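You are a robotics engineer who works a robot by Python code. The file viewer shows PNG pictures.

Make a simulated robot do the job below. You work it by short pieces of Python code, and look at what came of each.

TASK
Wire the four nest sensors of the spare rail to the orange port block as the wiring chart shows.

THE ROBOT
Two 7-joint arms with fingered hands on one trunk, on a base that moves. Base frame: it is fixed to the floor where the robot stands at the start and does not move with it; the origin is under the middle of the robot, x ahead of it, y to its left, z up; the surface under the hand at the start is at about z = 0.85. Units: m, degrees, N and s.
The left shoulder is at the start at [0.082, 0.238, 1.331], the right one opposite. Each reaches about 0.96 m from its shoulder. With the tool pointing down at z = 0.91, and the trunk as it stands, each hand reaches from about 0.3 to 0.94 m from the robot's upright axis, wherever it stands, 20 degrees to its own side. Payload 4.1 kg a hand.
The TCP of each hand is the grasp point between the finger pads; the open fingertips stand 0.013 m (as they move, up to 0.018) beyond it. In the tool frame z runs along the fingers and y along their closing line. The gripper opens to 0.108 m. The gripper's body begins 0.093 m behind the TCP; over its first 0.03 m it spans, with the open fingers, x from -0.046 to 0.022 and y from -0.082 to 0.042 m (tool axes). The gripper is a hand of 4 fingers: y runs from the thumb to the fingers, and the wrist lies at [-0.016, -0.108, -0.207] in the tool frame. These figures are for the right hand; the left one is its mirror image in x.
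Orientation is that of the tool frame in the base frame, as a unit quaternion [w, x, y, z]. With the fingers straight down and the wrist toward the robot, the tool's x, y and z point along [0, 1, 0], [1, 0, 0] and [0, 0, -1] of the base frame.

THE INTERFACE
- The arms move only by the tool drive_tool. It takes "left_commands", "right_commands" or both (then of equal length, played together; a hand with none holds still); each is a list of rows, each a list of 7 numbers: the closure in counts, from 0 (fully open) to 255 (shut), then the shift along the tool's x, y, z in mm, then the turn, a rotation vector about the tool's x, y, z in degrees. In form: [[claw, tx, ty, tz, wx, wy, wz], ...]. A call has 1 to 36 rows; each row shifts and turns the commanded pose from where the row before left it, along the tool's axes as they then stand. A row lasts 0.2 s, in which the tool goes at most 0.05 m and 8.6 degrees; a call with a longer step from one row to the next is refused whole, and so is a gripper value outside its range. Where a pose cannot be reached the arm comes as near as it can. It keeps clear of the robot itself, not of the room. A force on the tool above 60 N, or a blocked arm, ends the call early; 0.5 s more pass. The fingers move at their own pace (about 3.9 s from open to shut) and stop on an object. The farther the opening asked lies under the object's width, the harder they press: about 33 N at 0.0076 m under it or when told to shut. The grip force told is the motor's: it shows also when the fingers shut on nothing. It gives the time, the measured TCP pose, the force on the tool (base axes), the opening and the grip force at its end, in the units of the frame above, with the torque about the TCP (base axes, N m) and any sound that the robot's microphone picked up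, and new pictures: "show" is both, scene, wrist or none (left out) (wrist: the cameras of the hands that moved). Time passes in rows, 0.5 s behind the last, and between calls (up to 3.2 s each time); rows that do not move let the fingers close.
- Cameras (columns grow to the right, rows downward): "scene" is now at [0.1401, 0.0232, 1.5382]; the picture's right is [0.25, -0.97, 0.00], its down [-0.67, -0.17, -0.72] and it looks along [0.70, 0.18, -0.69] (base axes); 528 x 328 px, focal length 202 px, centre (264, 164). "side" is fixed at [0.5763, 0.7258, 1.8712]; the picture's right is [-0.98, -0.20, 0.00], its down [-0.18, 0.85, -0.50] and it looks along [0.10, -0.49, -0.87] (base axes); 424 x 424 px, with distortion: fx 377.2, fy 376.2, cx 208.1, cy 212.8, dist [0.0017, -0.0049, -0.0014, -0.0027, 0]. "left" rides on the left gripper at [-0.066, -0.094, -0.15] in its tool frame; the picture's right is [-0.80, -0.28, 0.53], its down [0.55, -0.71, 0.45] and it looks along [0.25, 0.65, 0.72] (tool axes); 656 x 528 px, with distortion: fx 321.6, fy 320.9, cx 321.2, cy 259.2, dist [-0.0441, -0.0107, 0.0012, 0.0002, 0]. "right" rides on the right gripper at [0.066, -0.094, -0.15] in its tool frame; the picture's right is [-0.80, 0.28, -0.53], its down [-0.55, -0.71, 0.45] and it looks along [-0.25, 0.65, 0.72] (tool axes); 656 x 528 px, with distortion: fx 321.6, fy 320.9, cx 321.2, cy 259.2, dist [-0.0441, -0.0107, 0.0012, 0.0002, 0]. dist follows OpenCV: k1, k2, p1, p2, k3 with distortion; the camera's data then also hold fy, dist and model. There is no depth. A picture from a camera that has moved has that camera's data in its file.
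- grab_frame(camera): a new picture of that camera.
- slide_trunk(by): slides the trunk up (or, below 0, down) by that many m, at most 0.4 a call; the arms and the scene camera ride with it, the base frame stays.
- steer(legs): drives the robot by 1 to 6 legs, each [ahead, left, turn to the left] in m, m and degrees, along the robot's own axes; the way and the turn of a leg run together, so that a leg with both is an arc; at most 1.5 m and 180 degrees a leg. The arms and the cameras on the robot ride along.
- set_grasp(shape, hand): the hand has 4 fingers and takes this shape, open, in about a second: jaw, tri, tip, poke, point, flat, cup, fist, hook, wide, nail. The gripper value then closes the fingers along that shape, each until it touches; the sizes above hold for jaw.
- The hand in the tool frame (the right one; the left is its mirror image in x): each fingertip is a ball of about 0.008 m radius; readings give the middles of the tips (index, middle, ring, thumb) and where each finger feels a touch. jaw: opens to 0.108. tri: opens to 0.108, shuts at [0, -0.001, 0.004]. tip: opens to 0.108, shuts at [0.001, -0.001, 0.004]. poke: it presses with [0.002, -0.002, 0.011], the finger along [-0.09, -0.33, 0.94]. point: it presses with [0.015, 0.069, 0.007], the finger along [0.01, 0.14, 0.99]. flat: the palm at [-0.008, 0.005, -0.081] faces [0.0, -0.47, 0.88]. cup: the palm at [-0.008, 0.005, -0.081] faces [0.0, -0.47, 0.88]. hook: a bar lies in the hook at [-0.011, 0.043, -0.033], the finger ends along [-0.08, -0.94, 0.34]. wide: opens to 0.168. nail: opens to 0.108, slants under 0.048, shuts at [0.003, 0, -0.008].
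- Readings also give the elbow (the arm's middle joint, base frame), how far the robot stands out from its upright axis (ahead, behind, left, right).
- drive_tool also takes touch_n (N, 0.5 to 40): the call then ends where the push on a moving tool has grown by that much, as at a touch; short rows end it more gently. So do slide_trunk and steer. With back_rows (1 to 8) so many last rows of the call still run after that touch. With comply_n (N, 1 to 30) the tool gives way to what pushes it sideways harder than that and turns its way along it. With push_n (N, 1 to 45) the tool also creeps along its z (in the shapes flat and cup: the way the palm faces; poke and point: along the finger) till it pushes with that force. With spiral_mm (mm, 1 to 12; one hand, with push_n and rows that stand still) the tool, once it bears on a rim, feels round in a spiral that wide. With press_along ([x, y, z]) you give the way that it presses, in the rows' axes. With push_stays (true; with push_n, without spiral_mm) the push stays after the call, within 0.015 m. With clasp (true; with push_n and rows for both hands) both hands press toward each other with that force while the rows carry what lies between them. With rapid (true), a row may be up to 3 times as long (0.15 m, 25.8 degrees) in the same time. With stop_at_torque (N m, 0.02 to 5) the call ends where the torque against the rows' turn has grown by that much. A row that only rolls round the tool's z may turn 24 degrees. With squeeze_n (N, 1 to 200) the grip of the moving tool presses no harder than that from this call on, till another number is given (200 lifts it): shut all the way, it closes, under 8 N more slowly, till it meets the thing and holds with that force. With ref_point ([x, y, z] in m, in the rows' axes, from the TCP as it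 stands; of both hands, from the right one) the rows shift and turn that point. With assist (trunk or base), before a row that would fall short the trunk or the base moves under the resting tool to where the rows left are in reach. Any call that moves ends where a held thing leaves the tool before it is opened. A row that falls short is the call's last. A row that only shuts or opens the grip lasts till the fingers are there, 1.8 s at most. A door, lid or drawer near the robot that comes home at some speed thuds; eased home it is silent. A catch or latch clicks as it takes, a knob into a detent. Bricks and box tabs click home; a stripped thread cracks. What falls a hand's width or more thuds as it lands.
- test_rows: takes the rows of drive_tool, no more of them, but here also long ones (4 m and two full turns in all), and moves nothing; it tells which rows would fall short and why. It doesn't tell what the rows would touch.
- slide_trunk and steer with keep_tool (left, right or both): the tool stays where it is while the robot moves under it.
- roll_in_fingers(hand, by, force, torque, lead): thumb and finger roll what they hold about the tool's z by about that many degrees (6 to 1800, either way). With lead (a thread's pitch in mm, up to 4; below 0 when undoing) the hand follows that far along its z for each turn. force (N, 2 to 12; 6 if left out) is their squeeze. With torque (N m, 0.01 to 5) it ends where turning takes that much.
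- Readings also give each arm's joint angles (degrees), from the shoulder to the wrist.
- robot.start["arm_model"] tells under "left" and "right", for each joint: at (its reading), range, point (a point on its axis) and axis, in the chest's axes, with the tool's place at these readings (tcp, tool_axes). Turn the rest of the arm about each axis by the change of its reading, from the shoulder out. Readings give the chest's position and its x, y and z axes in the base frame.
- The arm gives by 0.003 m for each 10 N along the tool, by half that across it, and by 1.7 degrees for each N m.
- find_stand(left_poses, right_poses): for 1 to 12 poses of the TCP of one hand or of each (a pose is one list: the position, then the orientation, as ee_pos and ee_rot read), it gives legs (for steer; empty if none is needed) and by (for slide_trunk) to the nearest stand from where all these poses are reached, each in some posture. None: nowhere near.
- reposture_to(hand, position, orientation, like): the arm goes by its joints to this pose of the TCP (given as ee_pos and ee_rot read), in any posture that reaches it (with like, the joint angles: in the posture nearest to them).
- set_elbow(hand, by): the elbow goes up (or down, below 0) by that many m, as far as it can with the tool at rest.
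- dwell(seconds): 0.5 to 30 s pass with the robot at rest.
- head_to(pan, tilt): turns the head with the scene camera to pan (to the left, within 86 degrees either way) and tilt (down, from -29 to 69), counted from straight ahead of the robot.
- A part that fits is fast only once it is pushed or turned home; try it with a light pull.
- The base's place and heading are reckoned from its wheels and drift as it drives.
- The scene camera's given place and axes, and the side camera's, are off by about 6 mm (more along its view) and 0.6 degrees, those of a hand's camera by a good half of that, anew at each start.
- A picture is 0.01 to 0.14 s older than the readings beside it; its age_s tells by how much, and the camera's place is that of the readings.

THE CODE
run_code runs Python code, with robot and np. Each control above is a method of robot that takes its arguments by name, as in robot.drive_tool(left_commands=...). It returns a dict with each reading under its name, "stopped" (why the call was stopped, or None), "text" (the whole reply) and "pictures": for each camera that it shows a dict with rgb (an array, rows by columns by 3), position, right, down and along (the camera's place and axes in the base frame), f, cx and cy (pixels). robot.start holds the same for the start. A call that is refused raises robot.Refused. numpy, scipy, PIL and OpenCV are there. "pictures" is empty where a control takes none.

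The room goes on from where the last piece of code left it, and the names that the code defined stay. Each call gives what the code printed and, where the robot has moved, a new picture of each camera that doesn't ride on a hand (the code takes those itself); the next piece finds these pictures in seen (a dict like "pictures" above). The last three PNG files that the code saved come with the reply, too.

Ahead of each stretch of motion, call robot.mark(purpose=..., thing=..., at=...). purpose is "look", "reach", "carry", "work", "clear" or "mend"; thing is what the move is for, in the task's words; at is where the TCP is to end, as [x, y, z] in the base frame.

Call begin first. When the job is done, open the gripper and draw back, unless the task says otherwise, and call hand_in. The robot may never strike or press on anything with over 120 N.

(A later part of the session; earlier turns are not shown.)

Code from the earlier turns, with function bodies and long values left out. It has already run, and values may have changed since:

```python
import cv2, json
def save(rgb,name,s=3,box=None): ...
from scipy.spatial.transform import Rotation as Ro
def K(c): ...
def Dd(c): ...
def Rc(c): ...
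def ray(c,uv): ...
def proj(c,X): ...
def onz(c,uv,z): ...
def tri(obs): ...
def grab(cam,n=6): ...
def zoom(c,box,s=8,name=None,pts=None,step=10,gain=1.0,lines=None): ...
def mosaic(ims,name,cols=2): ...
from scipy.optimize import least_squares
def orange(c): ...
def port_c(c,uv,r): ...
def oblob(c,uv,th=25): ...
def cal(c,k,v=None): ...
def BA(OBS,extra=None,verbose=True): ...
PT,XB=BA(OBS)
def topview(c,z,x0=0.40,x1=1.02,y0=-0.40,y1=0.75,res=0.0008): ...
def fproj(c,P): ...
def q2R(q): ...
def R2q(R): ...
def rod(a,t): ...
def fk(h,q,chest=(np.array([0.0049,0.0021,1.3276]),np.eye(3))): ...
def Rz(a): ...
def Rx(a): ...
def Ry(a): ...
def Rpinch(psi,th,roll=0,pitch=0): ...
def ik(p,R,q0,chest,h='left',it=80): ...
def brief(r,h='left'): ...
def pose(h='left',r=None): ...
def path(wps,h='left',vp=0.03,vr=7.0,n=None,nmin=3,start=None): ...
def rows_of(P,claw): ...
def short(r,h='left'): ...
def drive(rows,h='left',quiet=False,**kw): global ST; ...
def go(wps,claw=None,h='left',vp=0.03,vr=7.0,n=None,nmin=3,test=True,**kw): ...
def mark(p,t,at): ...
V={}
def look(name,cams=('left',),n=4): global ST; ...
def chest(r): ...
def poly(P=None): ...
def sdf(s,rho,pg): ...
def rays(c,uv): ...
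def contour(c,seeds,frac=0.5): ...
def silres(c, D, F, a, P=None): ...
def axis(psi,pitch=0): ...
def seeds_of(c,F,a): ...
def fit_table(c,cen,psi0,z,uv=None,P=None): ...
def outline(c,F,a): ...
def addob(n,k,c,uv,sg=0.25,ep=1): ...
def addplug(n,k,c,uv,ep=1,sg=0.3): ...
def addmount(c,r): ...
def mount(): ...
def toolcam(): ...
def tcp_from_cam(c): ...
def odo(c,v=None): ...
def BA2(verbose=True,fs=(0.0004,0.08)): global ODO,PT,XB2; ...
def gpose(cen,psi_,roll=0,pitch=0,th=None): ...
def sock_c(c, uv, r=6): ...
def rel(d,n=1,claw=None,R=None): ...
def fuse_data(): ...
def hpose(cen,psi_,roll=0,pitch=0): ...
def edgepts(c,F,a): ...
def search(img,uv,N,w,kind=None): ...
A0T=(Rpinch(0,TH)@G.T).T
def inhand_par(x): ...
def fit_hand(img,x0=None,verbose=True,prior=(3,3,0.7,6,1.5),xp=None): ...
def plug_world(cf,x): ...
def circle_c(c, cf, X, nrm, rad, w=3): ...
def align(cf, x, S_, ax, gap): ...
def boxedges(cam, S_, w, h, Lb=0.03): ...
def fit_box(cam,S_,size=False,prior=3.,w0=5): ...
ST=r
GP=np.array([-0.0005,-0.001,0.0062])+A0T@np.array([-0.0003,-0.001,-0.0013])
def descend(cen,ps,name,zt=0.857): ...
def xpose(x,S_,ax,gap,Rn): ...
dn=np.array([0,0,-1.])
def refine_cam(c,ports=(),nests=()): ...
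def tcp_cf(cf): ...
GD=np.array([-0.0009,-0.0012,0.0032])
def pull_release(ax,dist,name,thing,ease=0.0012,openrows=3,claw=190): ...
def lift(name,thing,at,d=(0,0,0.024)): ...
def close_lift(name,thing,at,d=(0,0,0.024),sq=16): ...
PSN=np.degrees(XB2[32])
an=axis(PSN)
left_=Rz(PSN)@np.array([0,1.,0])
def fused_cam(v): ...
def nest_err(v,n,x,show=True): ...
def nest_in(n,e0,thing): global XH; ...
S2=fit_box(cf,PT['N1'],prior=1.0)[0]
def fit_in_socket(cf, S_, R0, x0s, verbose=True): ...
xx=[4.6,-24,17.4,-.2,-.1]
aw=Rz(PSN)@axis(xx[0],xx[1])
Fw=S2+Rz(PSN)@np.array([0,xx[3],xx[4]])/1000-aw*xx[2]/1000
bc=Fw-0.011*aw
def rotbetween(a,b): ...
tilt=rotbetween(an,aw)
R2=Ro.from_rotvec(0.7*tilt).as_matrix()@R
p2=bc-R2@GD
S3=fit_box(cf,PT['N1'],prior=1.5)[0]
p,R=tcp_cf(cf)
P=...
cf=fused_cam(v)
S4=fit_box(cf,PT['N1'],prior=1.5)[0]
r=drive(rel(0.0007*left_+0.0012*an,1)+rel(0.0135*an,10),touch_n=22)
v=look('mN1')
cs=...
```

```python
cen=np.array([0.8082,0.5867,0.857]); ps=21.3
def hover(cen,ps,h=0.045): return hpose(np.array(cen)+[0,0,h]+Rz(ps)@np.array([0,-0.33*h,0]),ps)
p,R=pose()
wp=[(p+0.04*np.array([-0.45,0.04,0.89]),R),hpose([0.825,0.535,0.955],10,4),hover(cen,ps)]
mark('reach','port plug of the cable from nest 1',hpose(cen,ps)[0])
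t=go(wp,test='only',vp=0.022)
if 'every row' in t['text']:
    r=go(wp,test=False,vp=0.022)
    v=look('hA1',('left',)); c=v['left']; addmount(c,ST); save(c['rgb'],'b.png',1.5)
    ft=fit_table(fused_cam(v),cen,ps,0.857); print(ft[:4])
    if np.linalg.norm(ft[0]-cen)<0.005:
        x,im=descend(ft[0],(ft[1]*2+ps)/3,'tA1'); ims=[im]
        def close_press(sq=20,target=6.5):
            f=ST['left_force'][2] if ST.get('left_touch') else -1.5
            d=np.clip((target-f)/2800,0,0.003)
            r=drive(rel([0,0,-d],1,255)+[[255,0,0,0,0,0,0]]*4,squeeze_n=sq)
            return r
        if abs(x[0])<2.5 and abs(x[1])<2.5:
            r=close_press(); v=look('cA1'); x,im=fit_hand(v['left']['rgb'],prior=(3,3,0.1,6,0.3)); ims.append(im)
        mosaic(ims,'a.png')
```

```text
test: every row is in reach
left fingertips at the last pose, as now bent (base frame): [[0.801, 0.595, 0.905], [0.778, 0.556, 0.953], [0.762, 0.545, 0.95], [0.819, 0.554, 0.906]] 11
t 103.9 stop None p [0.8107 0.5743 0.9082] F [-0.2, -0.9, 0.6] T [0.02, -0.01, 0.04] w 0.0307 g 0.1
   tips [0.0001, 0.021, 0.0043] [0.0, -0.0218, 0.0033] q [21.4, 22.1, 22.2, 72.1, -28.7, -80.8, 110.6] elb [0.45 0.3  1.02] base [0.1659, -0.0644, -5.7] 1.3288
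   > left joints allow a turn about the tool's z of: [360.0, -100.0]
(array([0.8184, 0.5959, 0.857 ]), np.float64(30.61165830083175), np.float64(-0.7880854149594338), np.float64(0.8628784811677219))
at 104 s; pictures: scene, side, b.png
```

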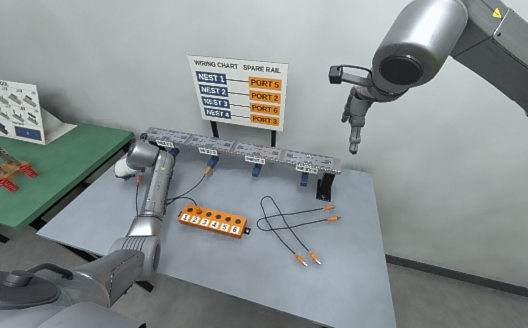

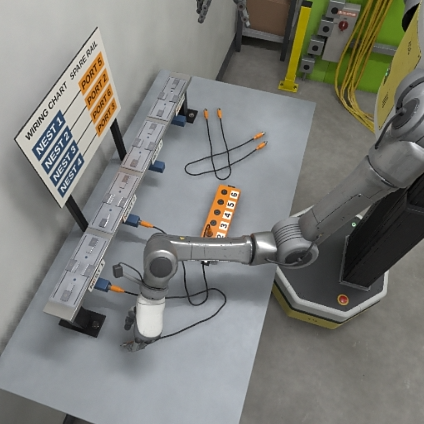

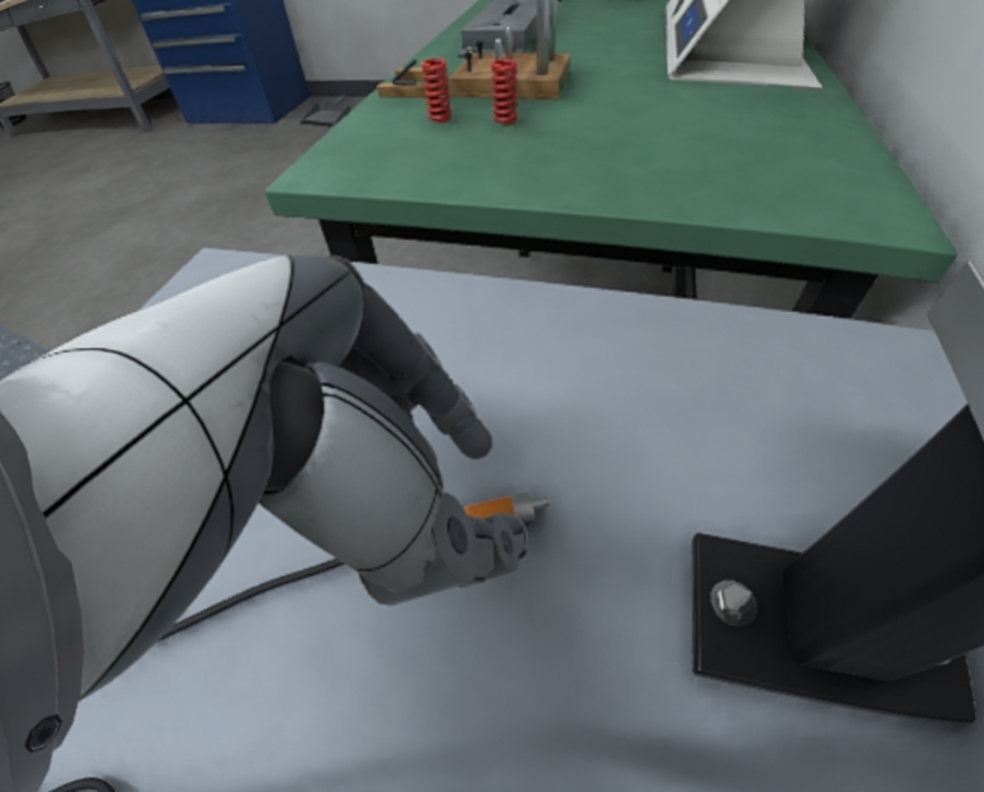

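```python
THUMB=np.array([(280,318),(297,322),(306,329),(313,339),(326,340),(331,338),(345,340),(355,352),(356,380),(280,400)],np.float32)
INDEX=np.array([(296,280),(318,272),(331,290),(329,304),(317,310),(303,304)],np.float32)
def unocc(cu): return np.array([q for q in cu if cv2.pointPolygonTest(THUMB,(float(q[0]),float(q[1])),False)<0 and cv2.pointPolygonTest(INDEX,(float(q[0]),float(q[1])),False)<0 and q[0]>298])
def fit_table2(c,cen,ps,z=0.857):
    a=axis(ps); F=np.r_[cen[:2],z]+0.0105*a; sd=seeds_of(c,F,a); sd=np.r_[sd,sd+[0,-6],sd+[0,6]]
    cu=unocc(contour(c,sd)); D=rays(c,cu); x0=np.r_[np.array(cen[:2])*1000,ps]
    f=lambda x:np.r_[silres(c,D,np.r_[x[:2]/1000,z]+0.0105*axis(x[2]),axis(x[2])),(x[2]-ps)*0.1]
    s=least_squares(f,x0,loss='soft_l1',f_scale=0.4)
    return np.r_[s.x[:2]/1000,z],s.x[2],np.median(np.abs(s.fun)),len(cu)
def descend(cen,ps,name,zt=0.857):
    cen=np.r_[cen[:2],zt]; p,R=hpose(cen,ps)
    vv=V[list(V)[-1]]; st=tcp_cf(fused_cam(vv))
    P=path([(p+[0,0,0.020],R),(p+[0,0,0.003],R)],vp=0.014,start=st)
    drive(rows_of(P,190),quiet=True)
    r=drive(rel([0,0,-0.004],3),touch_n=4)
    v=look(name); c=v['left']; addmount(c,ST)
    F,a=inhand_par(np.zeros(5)); tc=cal(toolcam(),'left'); tc['rgb']=c['rgb']
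    cu=unocc(contour(tc,seeds_of(tc,F,a))); D=rays(tc,cu)
    s=least_squares(lambda x:silres(tc,D,*inhand_par(np.array([x[0],x[1],0,x[2],0]))),[0.1,0.1,0.1],loss='soft_l1',f_scale=0.2)
    print('target',p,'cam tcp',tcp_from_cam(c)[0],'plug off (along,left mm, yaw)',s.x)
    return s.x,zoom(tc,(280,265,410,385),6,gain=1.2,lines=outline(tc,F,a))
def close_press(sq=20,target=6.5):
    f=ST['left_force'][2] if ST.get('left_touch') else -1.5
    d=np.clip((target-f)/2800,0,0.003)
    return drive(rel([0,0,-d],1,255)+[[255,0,0,0,0,0,0]]*6,squeeze_n=sq)
ft=fit_table2(fused_cam(v),cen,ps); print(ft)
if np.linalg.norm(ft[0]-cen)<0.005:
    x,im=descend(ft[0],ft[1],'tA1'); ims=[im]
    if abs(x[0])<2.5 and abs(x[1])<2.5:
        r=close_press(); v=look('cA1'); x,im=fit_hand(v['left']['rgb'],prior=(3,3,0.1,6,0.3)); ims.append(im)
    mosaic(ims,'a.png')
```

```text
(array([0.8092, 0.5845, 0.857 ]), np.float64(20.890757785346906), np.float64(0.03287967142806858), 43)
t 106.5 stop None p [0.8052 0.5861 0.8619] F [-1.0, 1.2, 2.4] T [0.05, 0.01, 0.01] w 0.0307 g 11.0
   tips [0.0001, 0.021, 0.0043] [0.0, -0.0218, 0.0033] q [20.3, 22.0, 22.1, 65.5, -29.2, -74.2, 114.5] elb [0.44 0.29 1.01] base [0.1659, -0.0644, -5.7] 1.3288
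   > left_touch: [[0.0051, 0.0231, 0.0118], -, -, [0.0082, -0.0242, 0.0123]]
   > left joints allow a turn about the tool's z of: [360.0, -100.0]
target [0.8055 0.585  0.8634] cam tcp [0.8045 0.5855 0.8622] plug off (along,left mm, yaw) [0.9179 0.0438 0.5095]
t 108.4 stop None p [0.8051 0.5844 0.8635] F [-0.3, -1.2, 4.8] T [0.01, -0.03, 0.0] w 0.0136 g 20.3
   tips [-0.0029, 0.01, 0.0022] [-0.0006, -0.0102, 0.001] q [20.3, 21.9, 22.1, 65.6, -29.3, -74.1, 114.6] elb [0.44 0.29 1.01] base [0.1659, -0.0644, -5.7] 1.3273
   > left_mean force: [0.11, 0.45, 3.54]
   > left_touch: [[-0.0016, 0.0061, 0.0039], -, -, [0.0002, -0.0052, 0.0048]]
   > right_mean force: [-0.08, -0.23, -0.08]
   > left joints allow a turn about the tool's z of: [360.0, -100.0]
in hand (along,left,up mm; yaw,pitch deg) [ 2.17  1.14  0.01 -2.   -0.03] score 23.7 res by kind [np.float64(0.5), np.float64(0.41), np.float64(0.3), np.float64(0.0), np.float64(0.25), np.float64(0.04)]
at 108 s; pictures: scene, side, a.png
```

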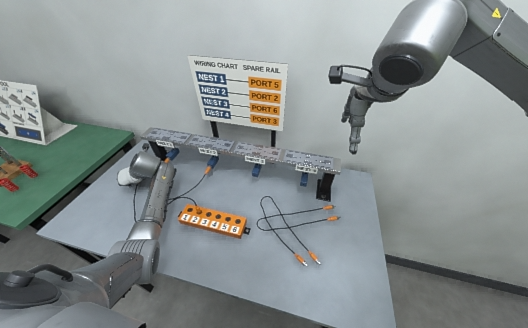

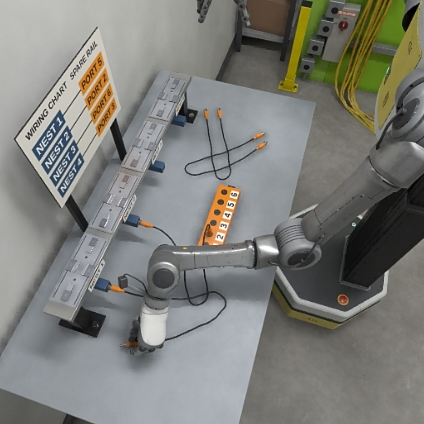

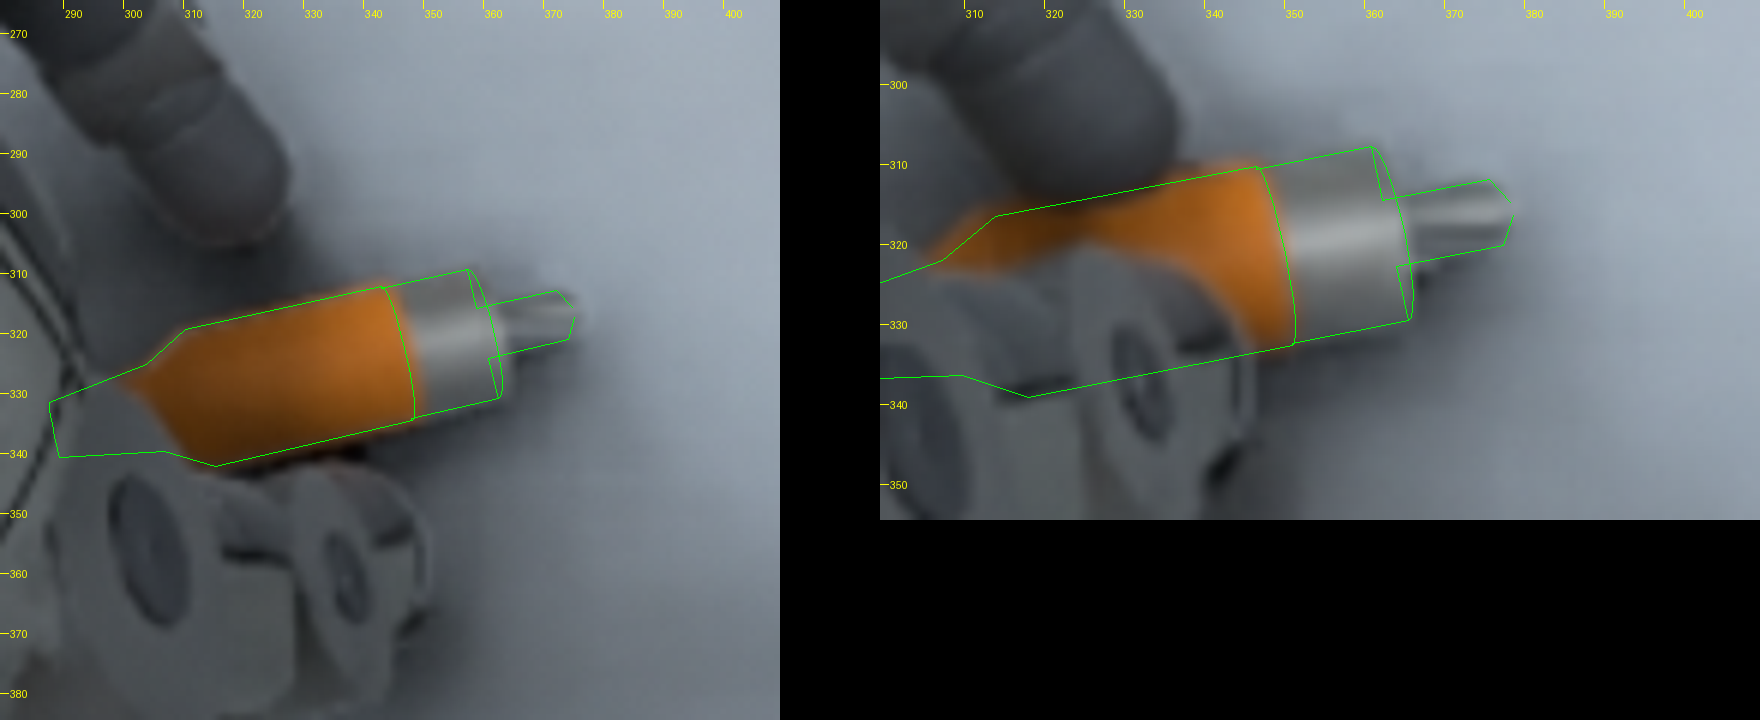

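```python
mark('mend','port plug of the cable from nest 1',pose()[0])
d=Rz(ps)@np.array([0.001,-0.0015,0.0028])
r=drive(rel([0,0,0.001],1,197)+rel([0,0,0],1,197)+rel(d-[0,0,0.001],2,197)+rel([0,0,0],1,197))
v=look('t2A1'); ims=[zoom(v['left'],(280,265,410,385),6,gain=1.3,lines=outline(cal(toolcam(),'left'),*inhand_par(np.zeros(5))))]; print(tcp_cf(fused_cam(v))[0],tcp_cf(fused_cam(V['tB1']))[0],tcp_cf(fused_cam(V['tB2']))[0],tcp_cf(fused_cam(V['tA2']))[0],tcp_cf(fused_cam(V['tA1']))[0])
mosaic(ims,'a.png')
```

```text
t 110.0 stop None p [0.8073 0.5837 0.8625] F [0.3, -0.7, 0.7] T [0.0, 0.01, -0.03] w 0.0242 g 0.2
   tips [-0.0023, 0.0175, 0.0039] [0.0004, -0.0188, 0.0022] q [20.6, 21.9, 22.1, 65.4, -29.3, -74.2, 114.6] elb [0.44 0.29 1.01] base [0.1659, -0.0644, -5.7] 1.3266
   > left_touch: [-, -, -, [0.0077, -0.0203, 0.0115]]
   > left joints allow a turn about the tool's z of: [360.0, -100.0]
[0.807  0.5835 0.8622] [0.8282 0.107  0.8639] [0.7937 0.1783 0.8637] [0.8188 0.5336 0.8639] [0.8048 0.5858 0.862 ]
at 110 s; pictures: scene, side, a.png
```

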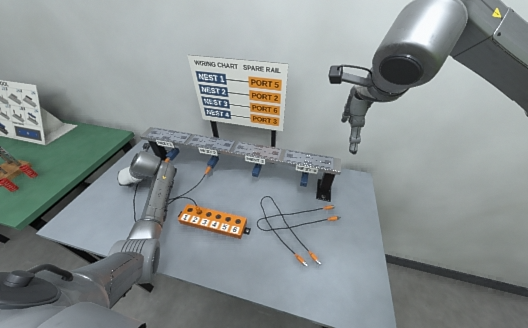

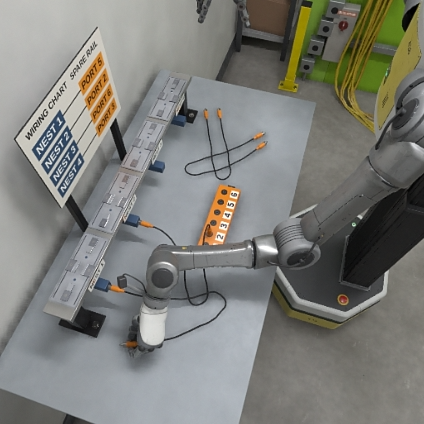

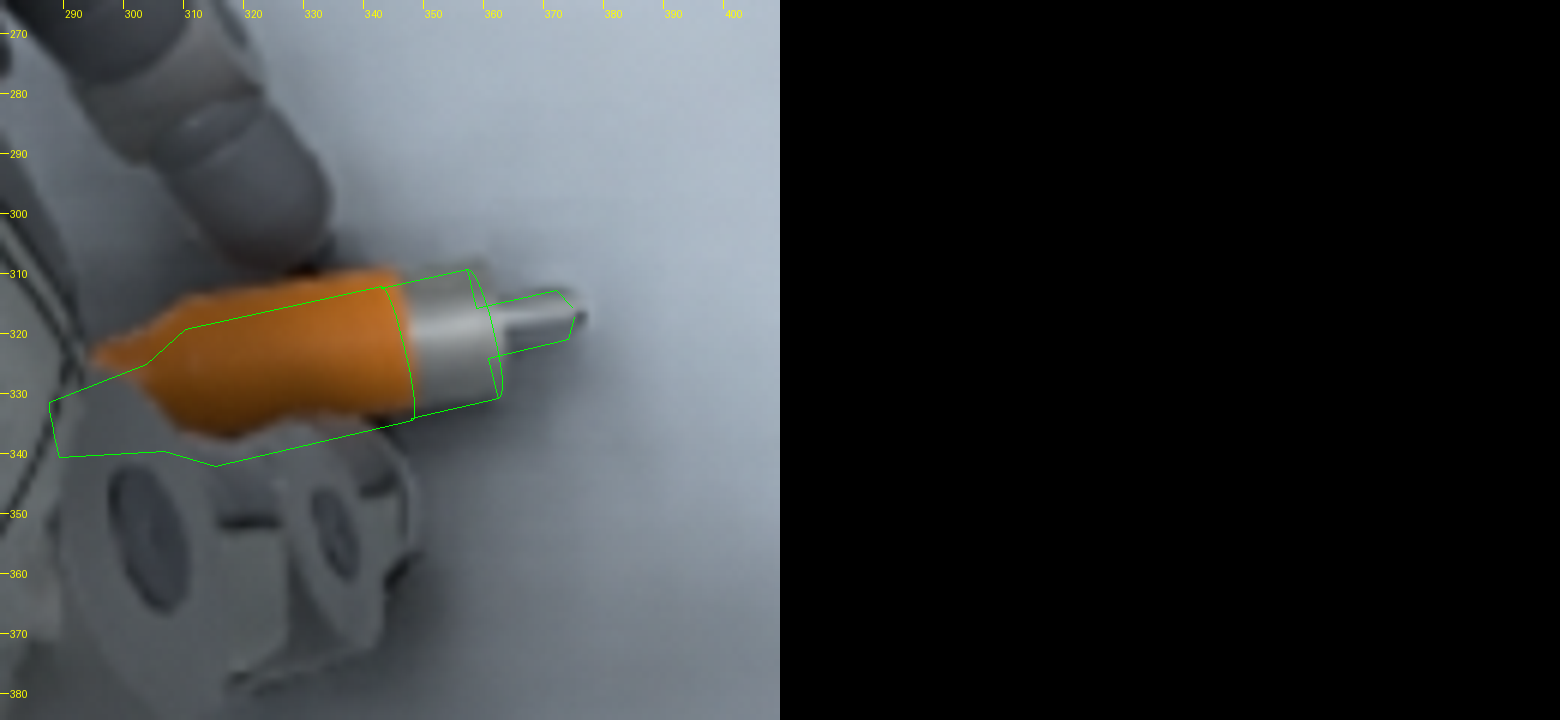

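```python
p,R=pose(); R2=Rz(-2.5)@R; rows=rows_of([(p,R),(p+R@GP-R2@GP+[0,0,0.0007],R2)],197)
r=drive(rows+[[197,0,0,0,0,0,0]]+[[255,0,0,0,0,0,0]]*3,squeeze_n=20)
v=look('c2A1'); x,im=fit_hand(v['left']['rgb'],prior=(3,3,0.1,6,0.3)); mosaic([im,zoom(V['cB1']['left'],(300,290,410,355),8,gain=1.3)],'a.png',1)
```

```text
t 112.5 stop None p [0.8062 0.5836 0.8633] F [0.1, 0.8, 0.4] T [0.01, 0.01, -0.02] w 0.0074 g 20.0
   tips [-0.0012, 0.0099, 0.0045] [-0.001, -0.0117, 0.0028] q [19.3, 22.6, 21.1, 67.0, -27.2, -73.5, 112.7] elb [0.43 0.3  1.01] base [0.1659, -0.0644, -5.7] 1.3269
   > left_mean force: [0.11, 0.25, 0.24]
   > left_touch: [[-0.0003, 0.0063, 0.0046], -, -, [-0.0001, -0.007, 0.005]]
   > right_mean force: [0.01, 0.04, 0.23]
   > left joints allow a turn about the tool's z of: [220.0, -100.0]
in hand (along,left,up mm; yaw,pitch deg) [ 1.05  0.3   0.01  0.4  -0.03] score 24.2 res by kind [np.float64(0.35), np.float64(0.27), np.float64(0.29), np.float64(-0.03), np.float64(0.21), np.float64(0.42)]
at 112 s; pictures: scene, side, a.png
```

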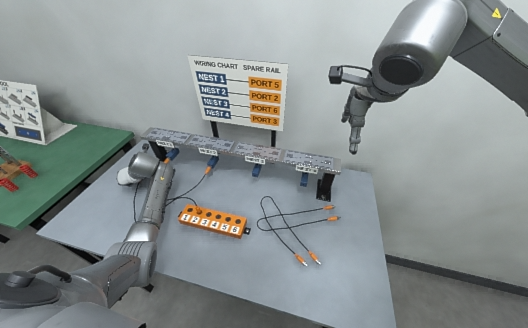

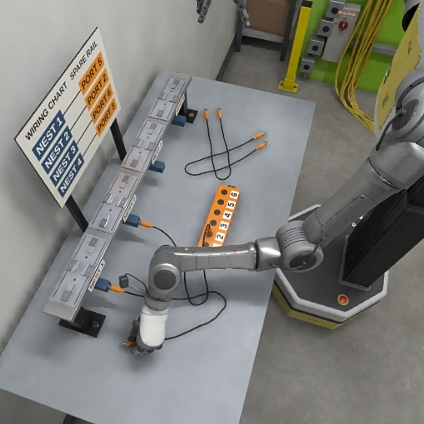

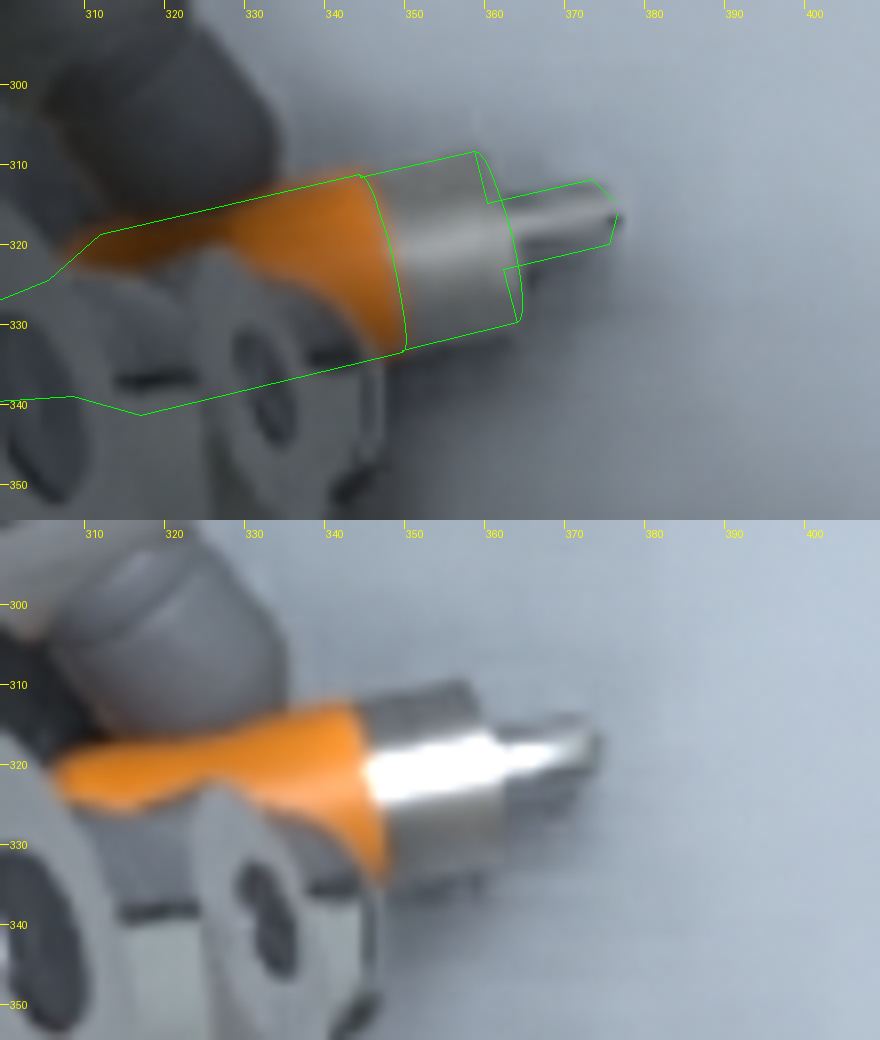

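```python
def port_err(v,n,x,ports,nests=()):
    c=dict(v['left']); c['position']=c['position']+0.5*(pose('left',v['st'])[0]-tcp_from_cam(c)[0])
    cf=refine_cam(c,ports,nests); Fw,aw=plug_world(cf,x); tip=Fw+0.0184*aw
    d=PT[n]-cf['position']; d[2]=0; d/=np.linalg.norm(d); e=(tip-PT[n])*1000
    uv,xx,ee=circle_c(c,cf,PT[n],[0,0,1],10.15,w=2); print('err',e,'depth',round(e@d,2),'axis',aw,'port px res',uv-proj(cf,PT[n])[0],ee)
    cs=cal(odo(v['side']),'side'); u0,v0=np.round(proj(cs,PT[n])[0]).astype(int); bx=(u0-18,v0-24,u0+22,v0+14)
    mosaic([zoom(cs,bx,14,gain=1.3,lines=outline(cs,Fw,aw),pts=fproj(cs,PT[n])),zoom(cs,bx,14,gain=1.3),zoom(cf,(300,275,420,360),6,gain=1.5,pts=fproj(cf,[PT[n],PT[n]+[0,0,0.01]]),lines=outline(cf,Fw,aw)),zoom(cf,(0,0,656,528),1,step=100,pts=fproj(cf,[PT['P%d'%i] for i in range(1,7)]))],'b.png')
    return cf,e
Rp=hpose([0,0,0],-135,0,90)[1]
XH,im,ok=lift('lA1','port plug to port 5',hpose(PT['P5']+[0,0,0.0195],-135,0,90)[0],(-0.003,-0.003,0.028)); ims=[im]
if ok:
    wp=[hpose([0.785,0.53,0.965],5,0,4),hpose([0.765,0.35,1.0],-55,0,22),hpose([0.725,0.18,0.985],-110,0,58),xpose(XH,PT['P5']+[0.004,0,0],dn,0.032,hpose([0,0,0],-133,0,86)[1]),xpose(XH,PT['P5'],dn,0.010,Rp)]
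    t=go(wp,test='only',vr=7)
    if 'every row' in t['text']:
        r=go(wp,test=False,vr=7)
        v=look('pP5',('left','side')); c=v['left']; addmount(c,ST)
        x,im=fit_hand(c['rgb'],XH,prior=(3,3,0.1,6,0.3),xp=(0,0,-0.4,0,0)); ims.append(im); v['x']=x
        cf,e=port_err(v,'P5',x,['P4','P5','P6'])
mosaic(ims,'a.png',1)
```

```text
in hand (along,left,up mm; yaw,pitch deg) [ 1.17  0.56  0.01 -0.74 -0.04] score 27.0 res by kind [np.float64(0.44), np.float64(0.48), np.float64(0.05), np.float64(-0.04), np.float64(0.16), np.float64(0.18)]
w 0.0072 g 20.3 None [[0.0003, 0.0057, 0.0048], None, None, [-0.0005, -0.0077, 0.0053]]
test: every row is in reach
left fingertips at the last pose, as now bent (base frame): [[0.666, 0.124, 0.923], [0.618, 0.096, 0.964], [0.616, 0.101, 0.983], [0.65, 0.138, 0.922]] 30
t 120.1 stop None p [0.6569 0.128  0.9242] F [0.3, 0.5, -0.2] T [-0.01, -0.01, 0.02] w 0.0069 g 20.3
   tips [-0.0012, 0.0099, 0.0045] [-0.0012, -0.0118, 0.0032] q [4.7, 42.2, -63.3, 122.5, -48.4, -77.1, 23.0] elb [0.33 0.4  1.03] base [0.1659, -0.0644, -5.7] 1.3288
   > left_touch: [[0.0008, 0.0055, 0.0049], -, -, [-0.0003, -0.007, 0.0051]]
   > left joints allow a turn about the tool's z of: [250.0, -160.0]
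in hand (along,left,up mm; yaw,pitch deg) [ 1.2   1.07 -0.39  0.09 -0.06] score 25.3 res by kind [np.float64(0.34), np.float64(-0.06), np.float64(-0.36), np.float64(-0.07), np.float64(0.35), np.float64(0.58)]
cam refine 3 [-0.03 -1.36 -0.61] [ 0.   0.1  0.  -0.  -0.  -0.2]
err [-2.0545 -0.5869  9.3686] depth -2.14 axis [ 0.0039 -0.0053 -1.    ] port px res [-0.015   0.0121] 0.04717047027287211
at 120 s; pictures: scene, side, b.png, a.png
```

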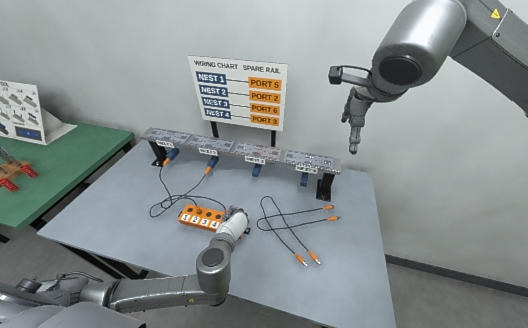

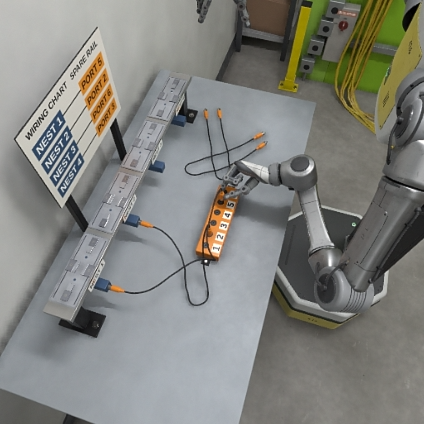

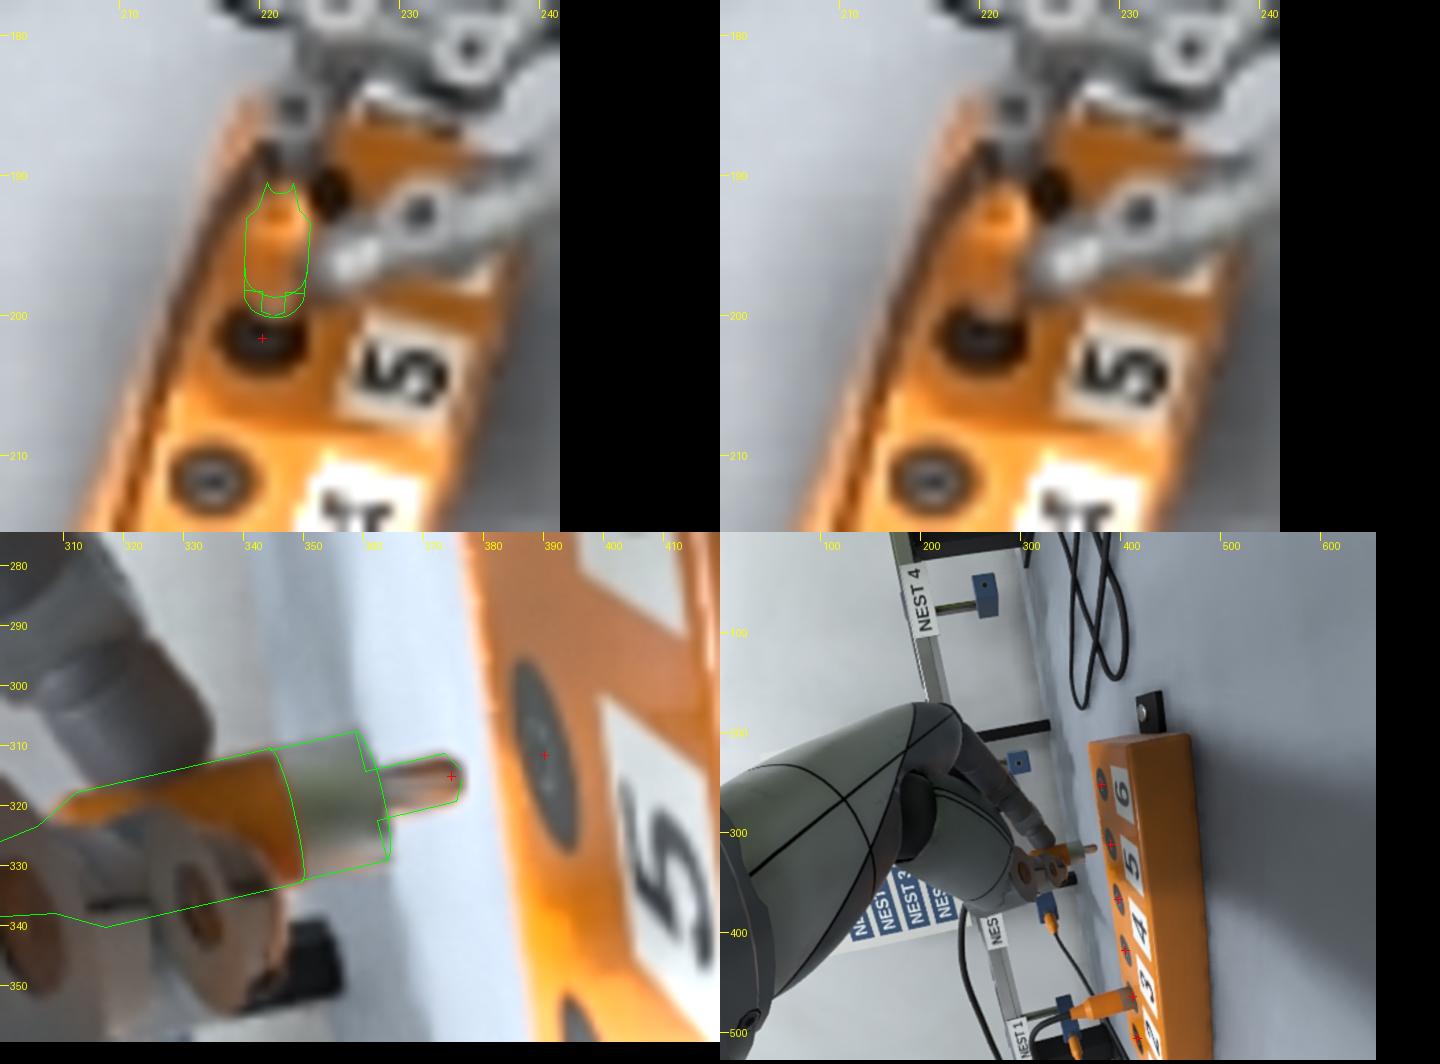

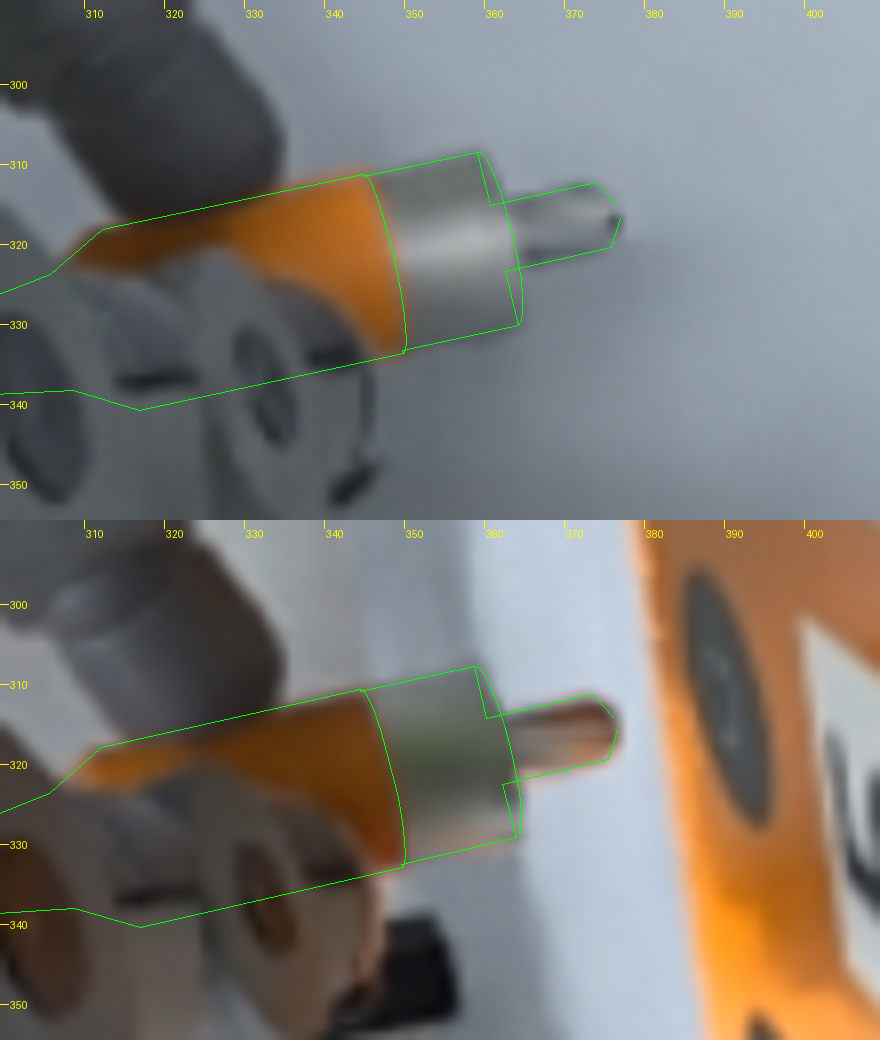

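```python
XH=x
mark('work','port plug into port 5',pose()[0]+[0.002,0.0006,-0.019])
z0=pose()[0][2]
r=drive(rel([0.0021,0.0006,-0.006],2)+rel([0,0,-0.0105],7),touch_n=5); print(pose()[0][2]-z0)
v=look('iP5',('left','side')); x,im=fit_hand(v['left']['rgb'],XH,prior=(3,3,0.1,6,0.3),xp=(0,0,-0.4,0,0)); cf,e=port_err(v,'P5',XH,['P4','P6']); zoom(v['left'],(300,280,410,360),8,'a.png',gain=1.6)
```

```text
t 122.7 stop stopped in row 9 (left hand): the force on the tool changed by as much as was asked; the commanded pose now lies on the row's line, as far along as the tool got p [0.6591 0.1287 0.913 ] F [0.3, 0.3, -0.6] T [-0.01, 0.03, 0.0] w 0.0068 g 19.4
   tips [-0.0012, 0.0099, 0.0045] [-0.0012, -0.0118, 0.0032] q [4.3, 41.9, -63.2, 120.4, -49.0, -75.6, 24.4] elb [0.33 0.39 1.03] base [0.1659, -0.0644, -5.7] 1.3287
   > left_touch: [[0.0003, 0.0062, 0.0055], -, -, [0.0002, -0.0055, 0.0043]]
   > left joints allow a turn about the tool's z of: [240.0, -160.0]
   > stopped in row 9 (left hand): the force on the tool changed by as much as was asked; the commanded pose now lies on the row's line, as far along as the tool got
-0.011199999999999988
in hand (along,left,up mm; yaw,pitch deg) [ 1.13  0.79 -0.39  0.66 -0.04] score 23.8 res by kind [np.float64(0.54), np.float64(0.01), np.float64(-0.34), np.float64(-0.04), np.float64(0.35), np.float64(-1.01)]
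cam refine 2 [ 0.81 -1.53 -0.37] [ 0.   0.   0.  -0.1]
err [ 0.3411  0.0688 -3.2043] depth 0.35 axis [ 0.0035 -0.0054 -1.    ] port px res [-0.1241 -0.1886] 0.094555404250476
at 123 s; pictures: scene, side, b.png, a.png
```

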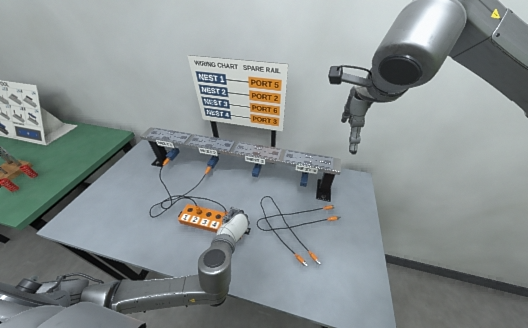

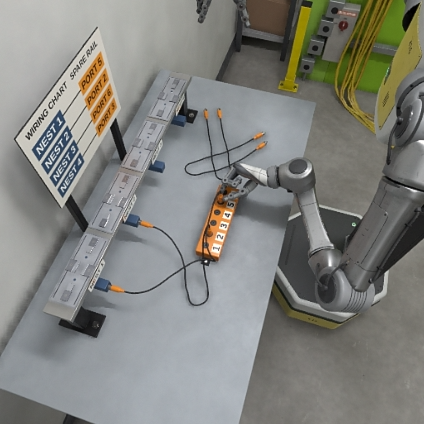

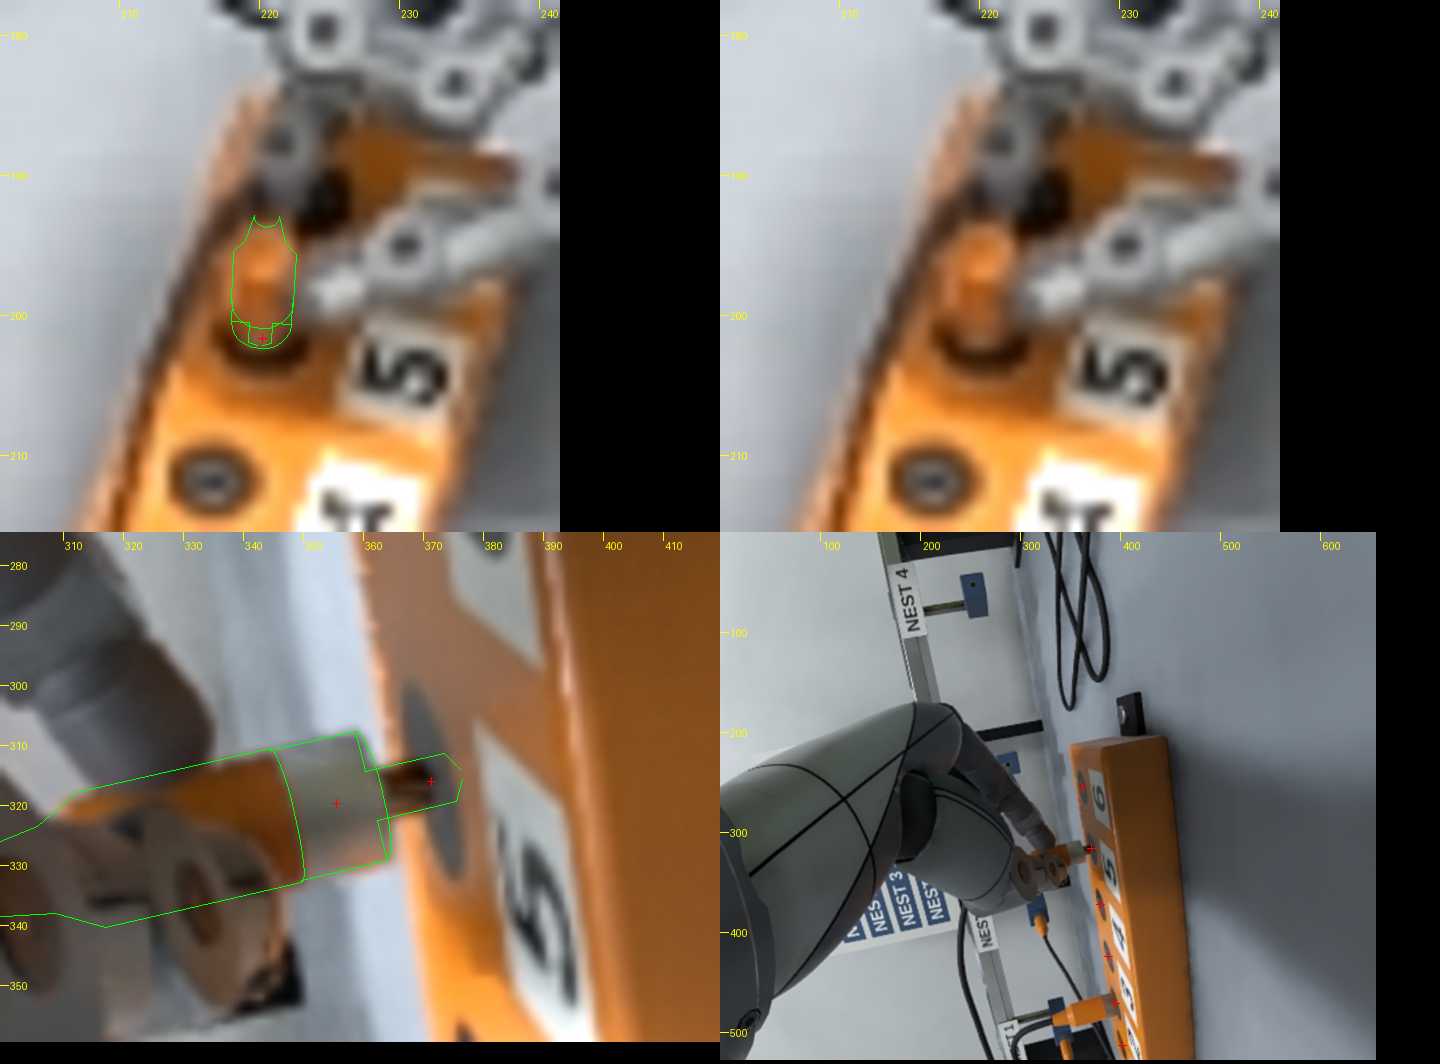

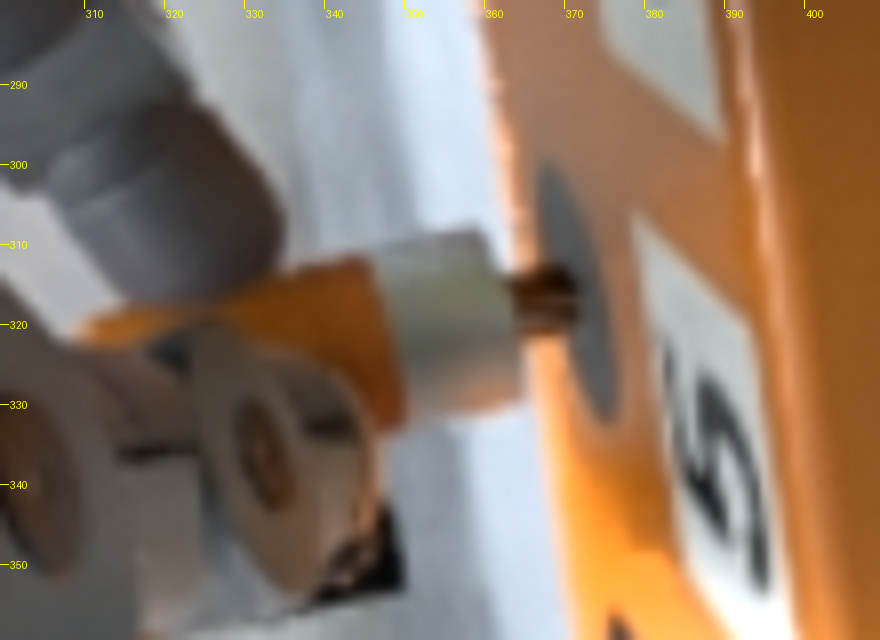

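```python
p,R=pose(); deep=-R@A0T[:,2]; print(deep)
r=drive(rel([0,0,0],3,195)+rel(0.0045*deep,2,195))
v=look('oP5',('left','side'),4)
def port_cam(v,ports):
    c=dict(v['left']); c['position']=c['position']+0.5*(pose('left',v['st'])[0]-tcp_from_cam(c)[0]); return refine_cam(c,ports)
cf=port_cam(v,['P4','P6']); R0=Rz(-135)@Ry(90)
x,Fw,aw=fit_in_socket(cf,PT['P5'],R0,[[1,-1,15,.1,.1],[5,-8,15,.1,.1],[8,-14,15,.1,.1]])
cs=cal(odo(v['side']),'side'); p,R=tcp_cf(cf); print(aw,R.T@(Fw-0.011*aw-p),GD)
mosaic([zoom(cs,(200,177,245,217),14,gain=1.3,lines=outline(cs,Fw,aw)),zoom(cs,(200,177,245,217),14,gain=1.3),zoom(cf,(280,275,400,375),7,gain=1.6,lines=outline(cf,Fw,aw),pts=fproj(cal(toolcam(),'left'),[GD]))],'b.png')
```

```text
[ 0.7085  0.7057 -0.0013]
t 125.0 stop None p [0.6616 0.1316 0.912 ] F [-0.2, 0.6, 0.4] T [-0.02, -0.01, 0.0] w 0.0272 g 0.0
   tips [-0.0003, 0.0201, 0.0046] [0.0009, -0.0211, 0.0029] q [4.4, 42.3, -62.8, 120.1, -48.6, -75.0, 24.8] elb [0.33 0.4  1.03] base [0.1659, -0.0644, -5.7] 1.3288
   > left joints allow a turn about the tool's z of: [240.0, -160.0]
cam refine 2 [ 0.82 -0.82 -0.86] [-0.   0.1  0.  -0.1]
[ 3.3 -4.7 15.4 -0.2 -0.1] 62.0
[ 2.9 -5.7 15.3 -0.2 -0.1] 60.2
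[ 3.  -5.  15.4 -0.3 -0.1] 59.7
[-0.0183 -0.0988 -0.9949] [-0.0001 -0.0024  0.0058] [-0.0009 -0.0012  0.0032]
at 125 s; pictures: scene, side, b.png
```

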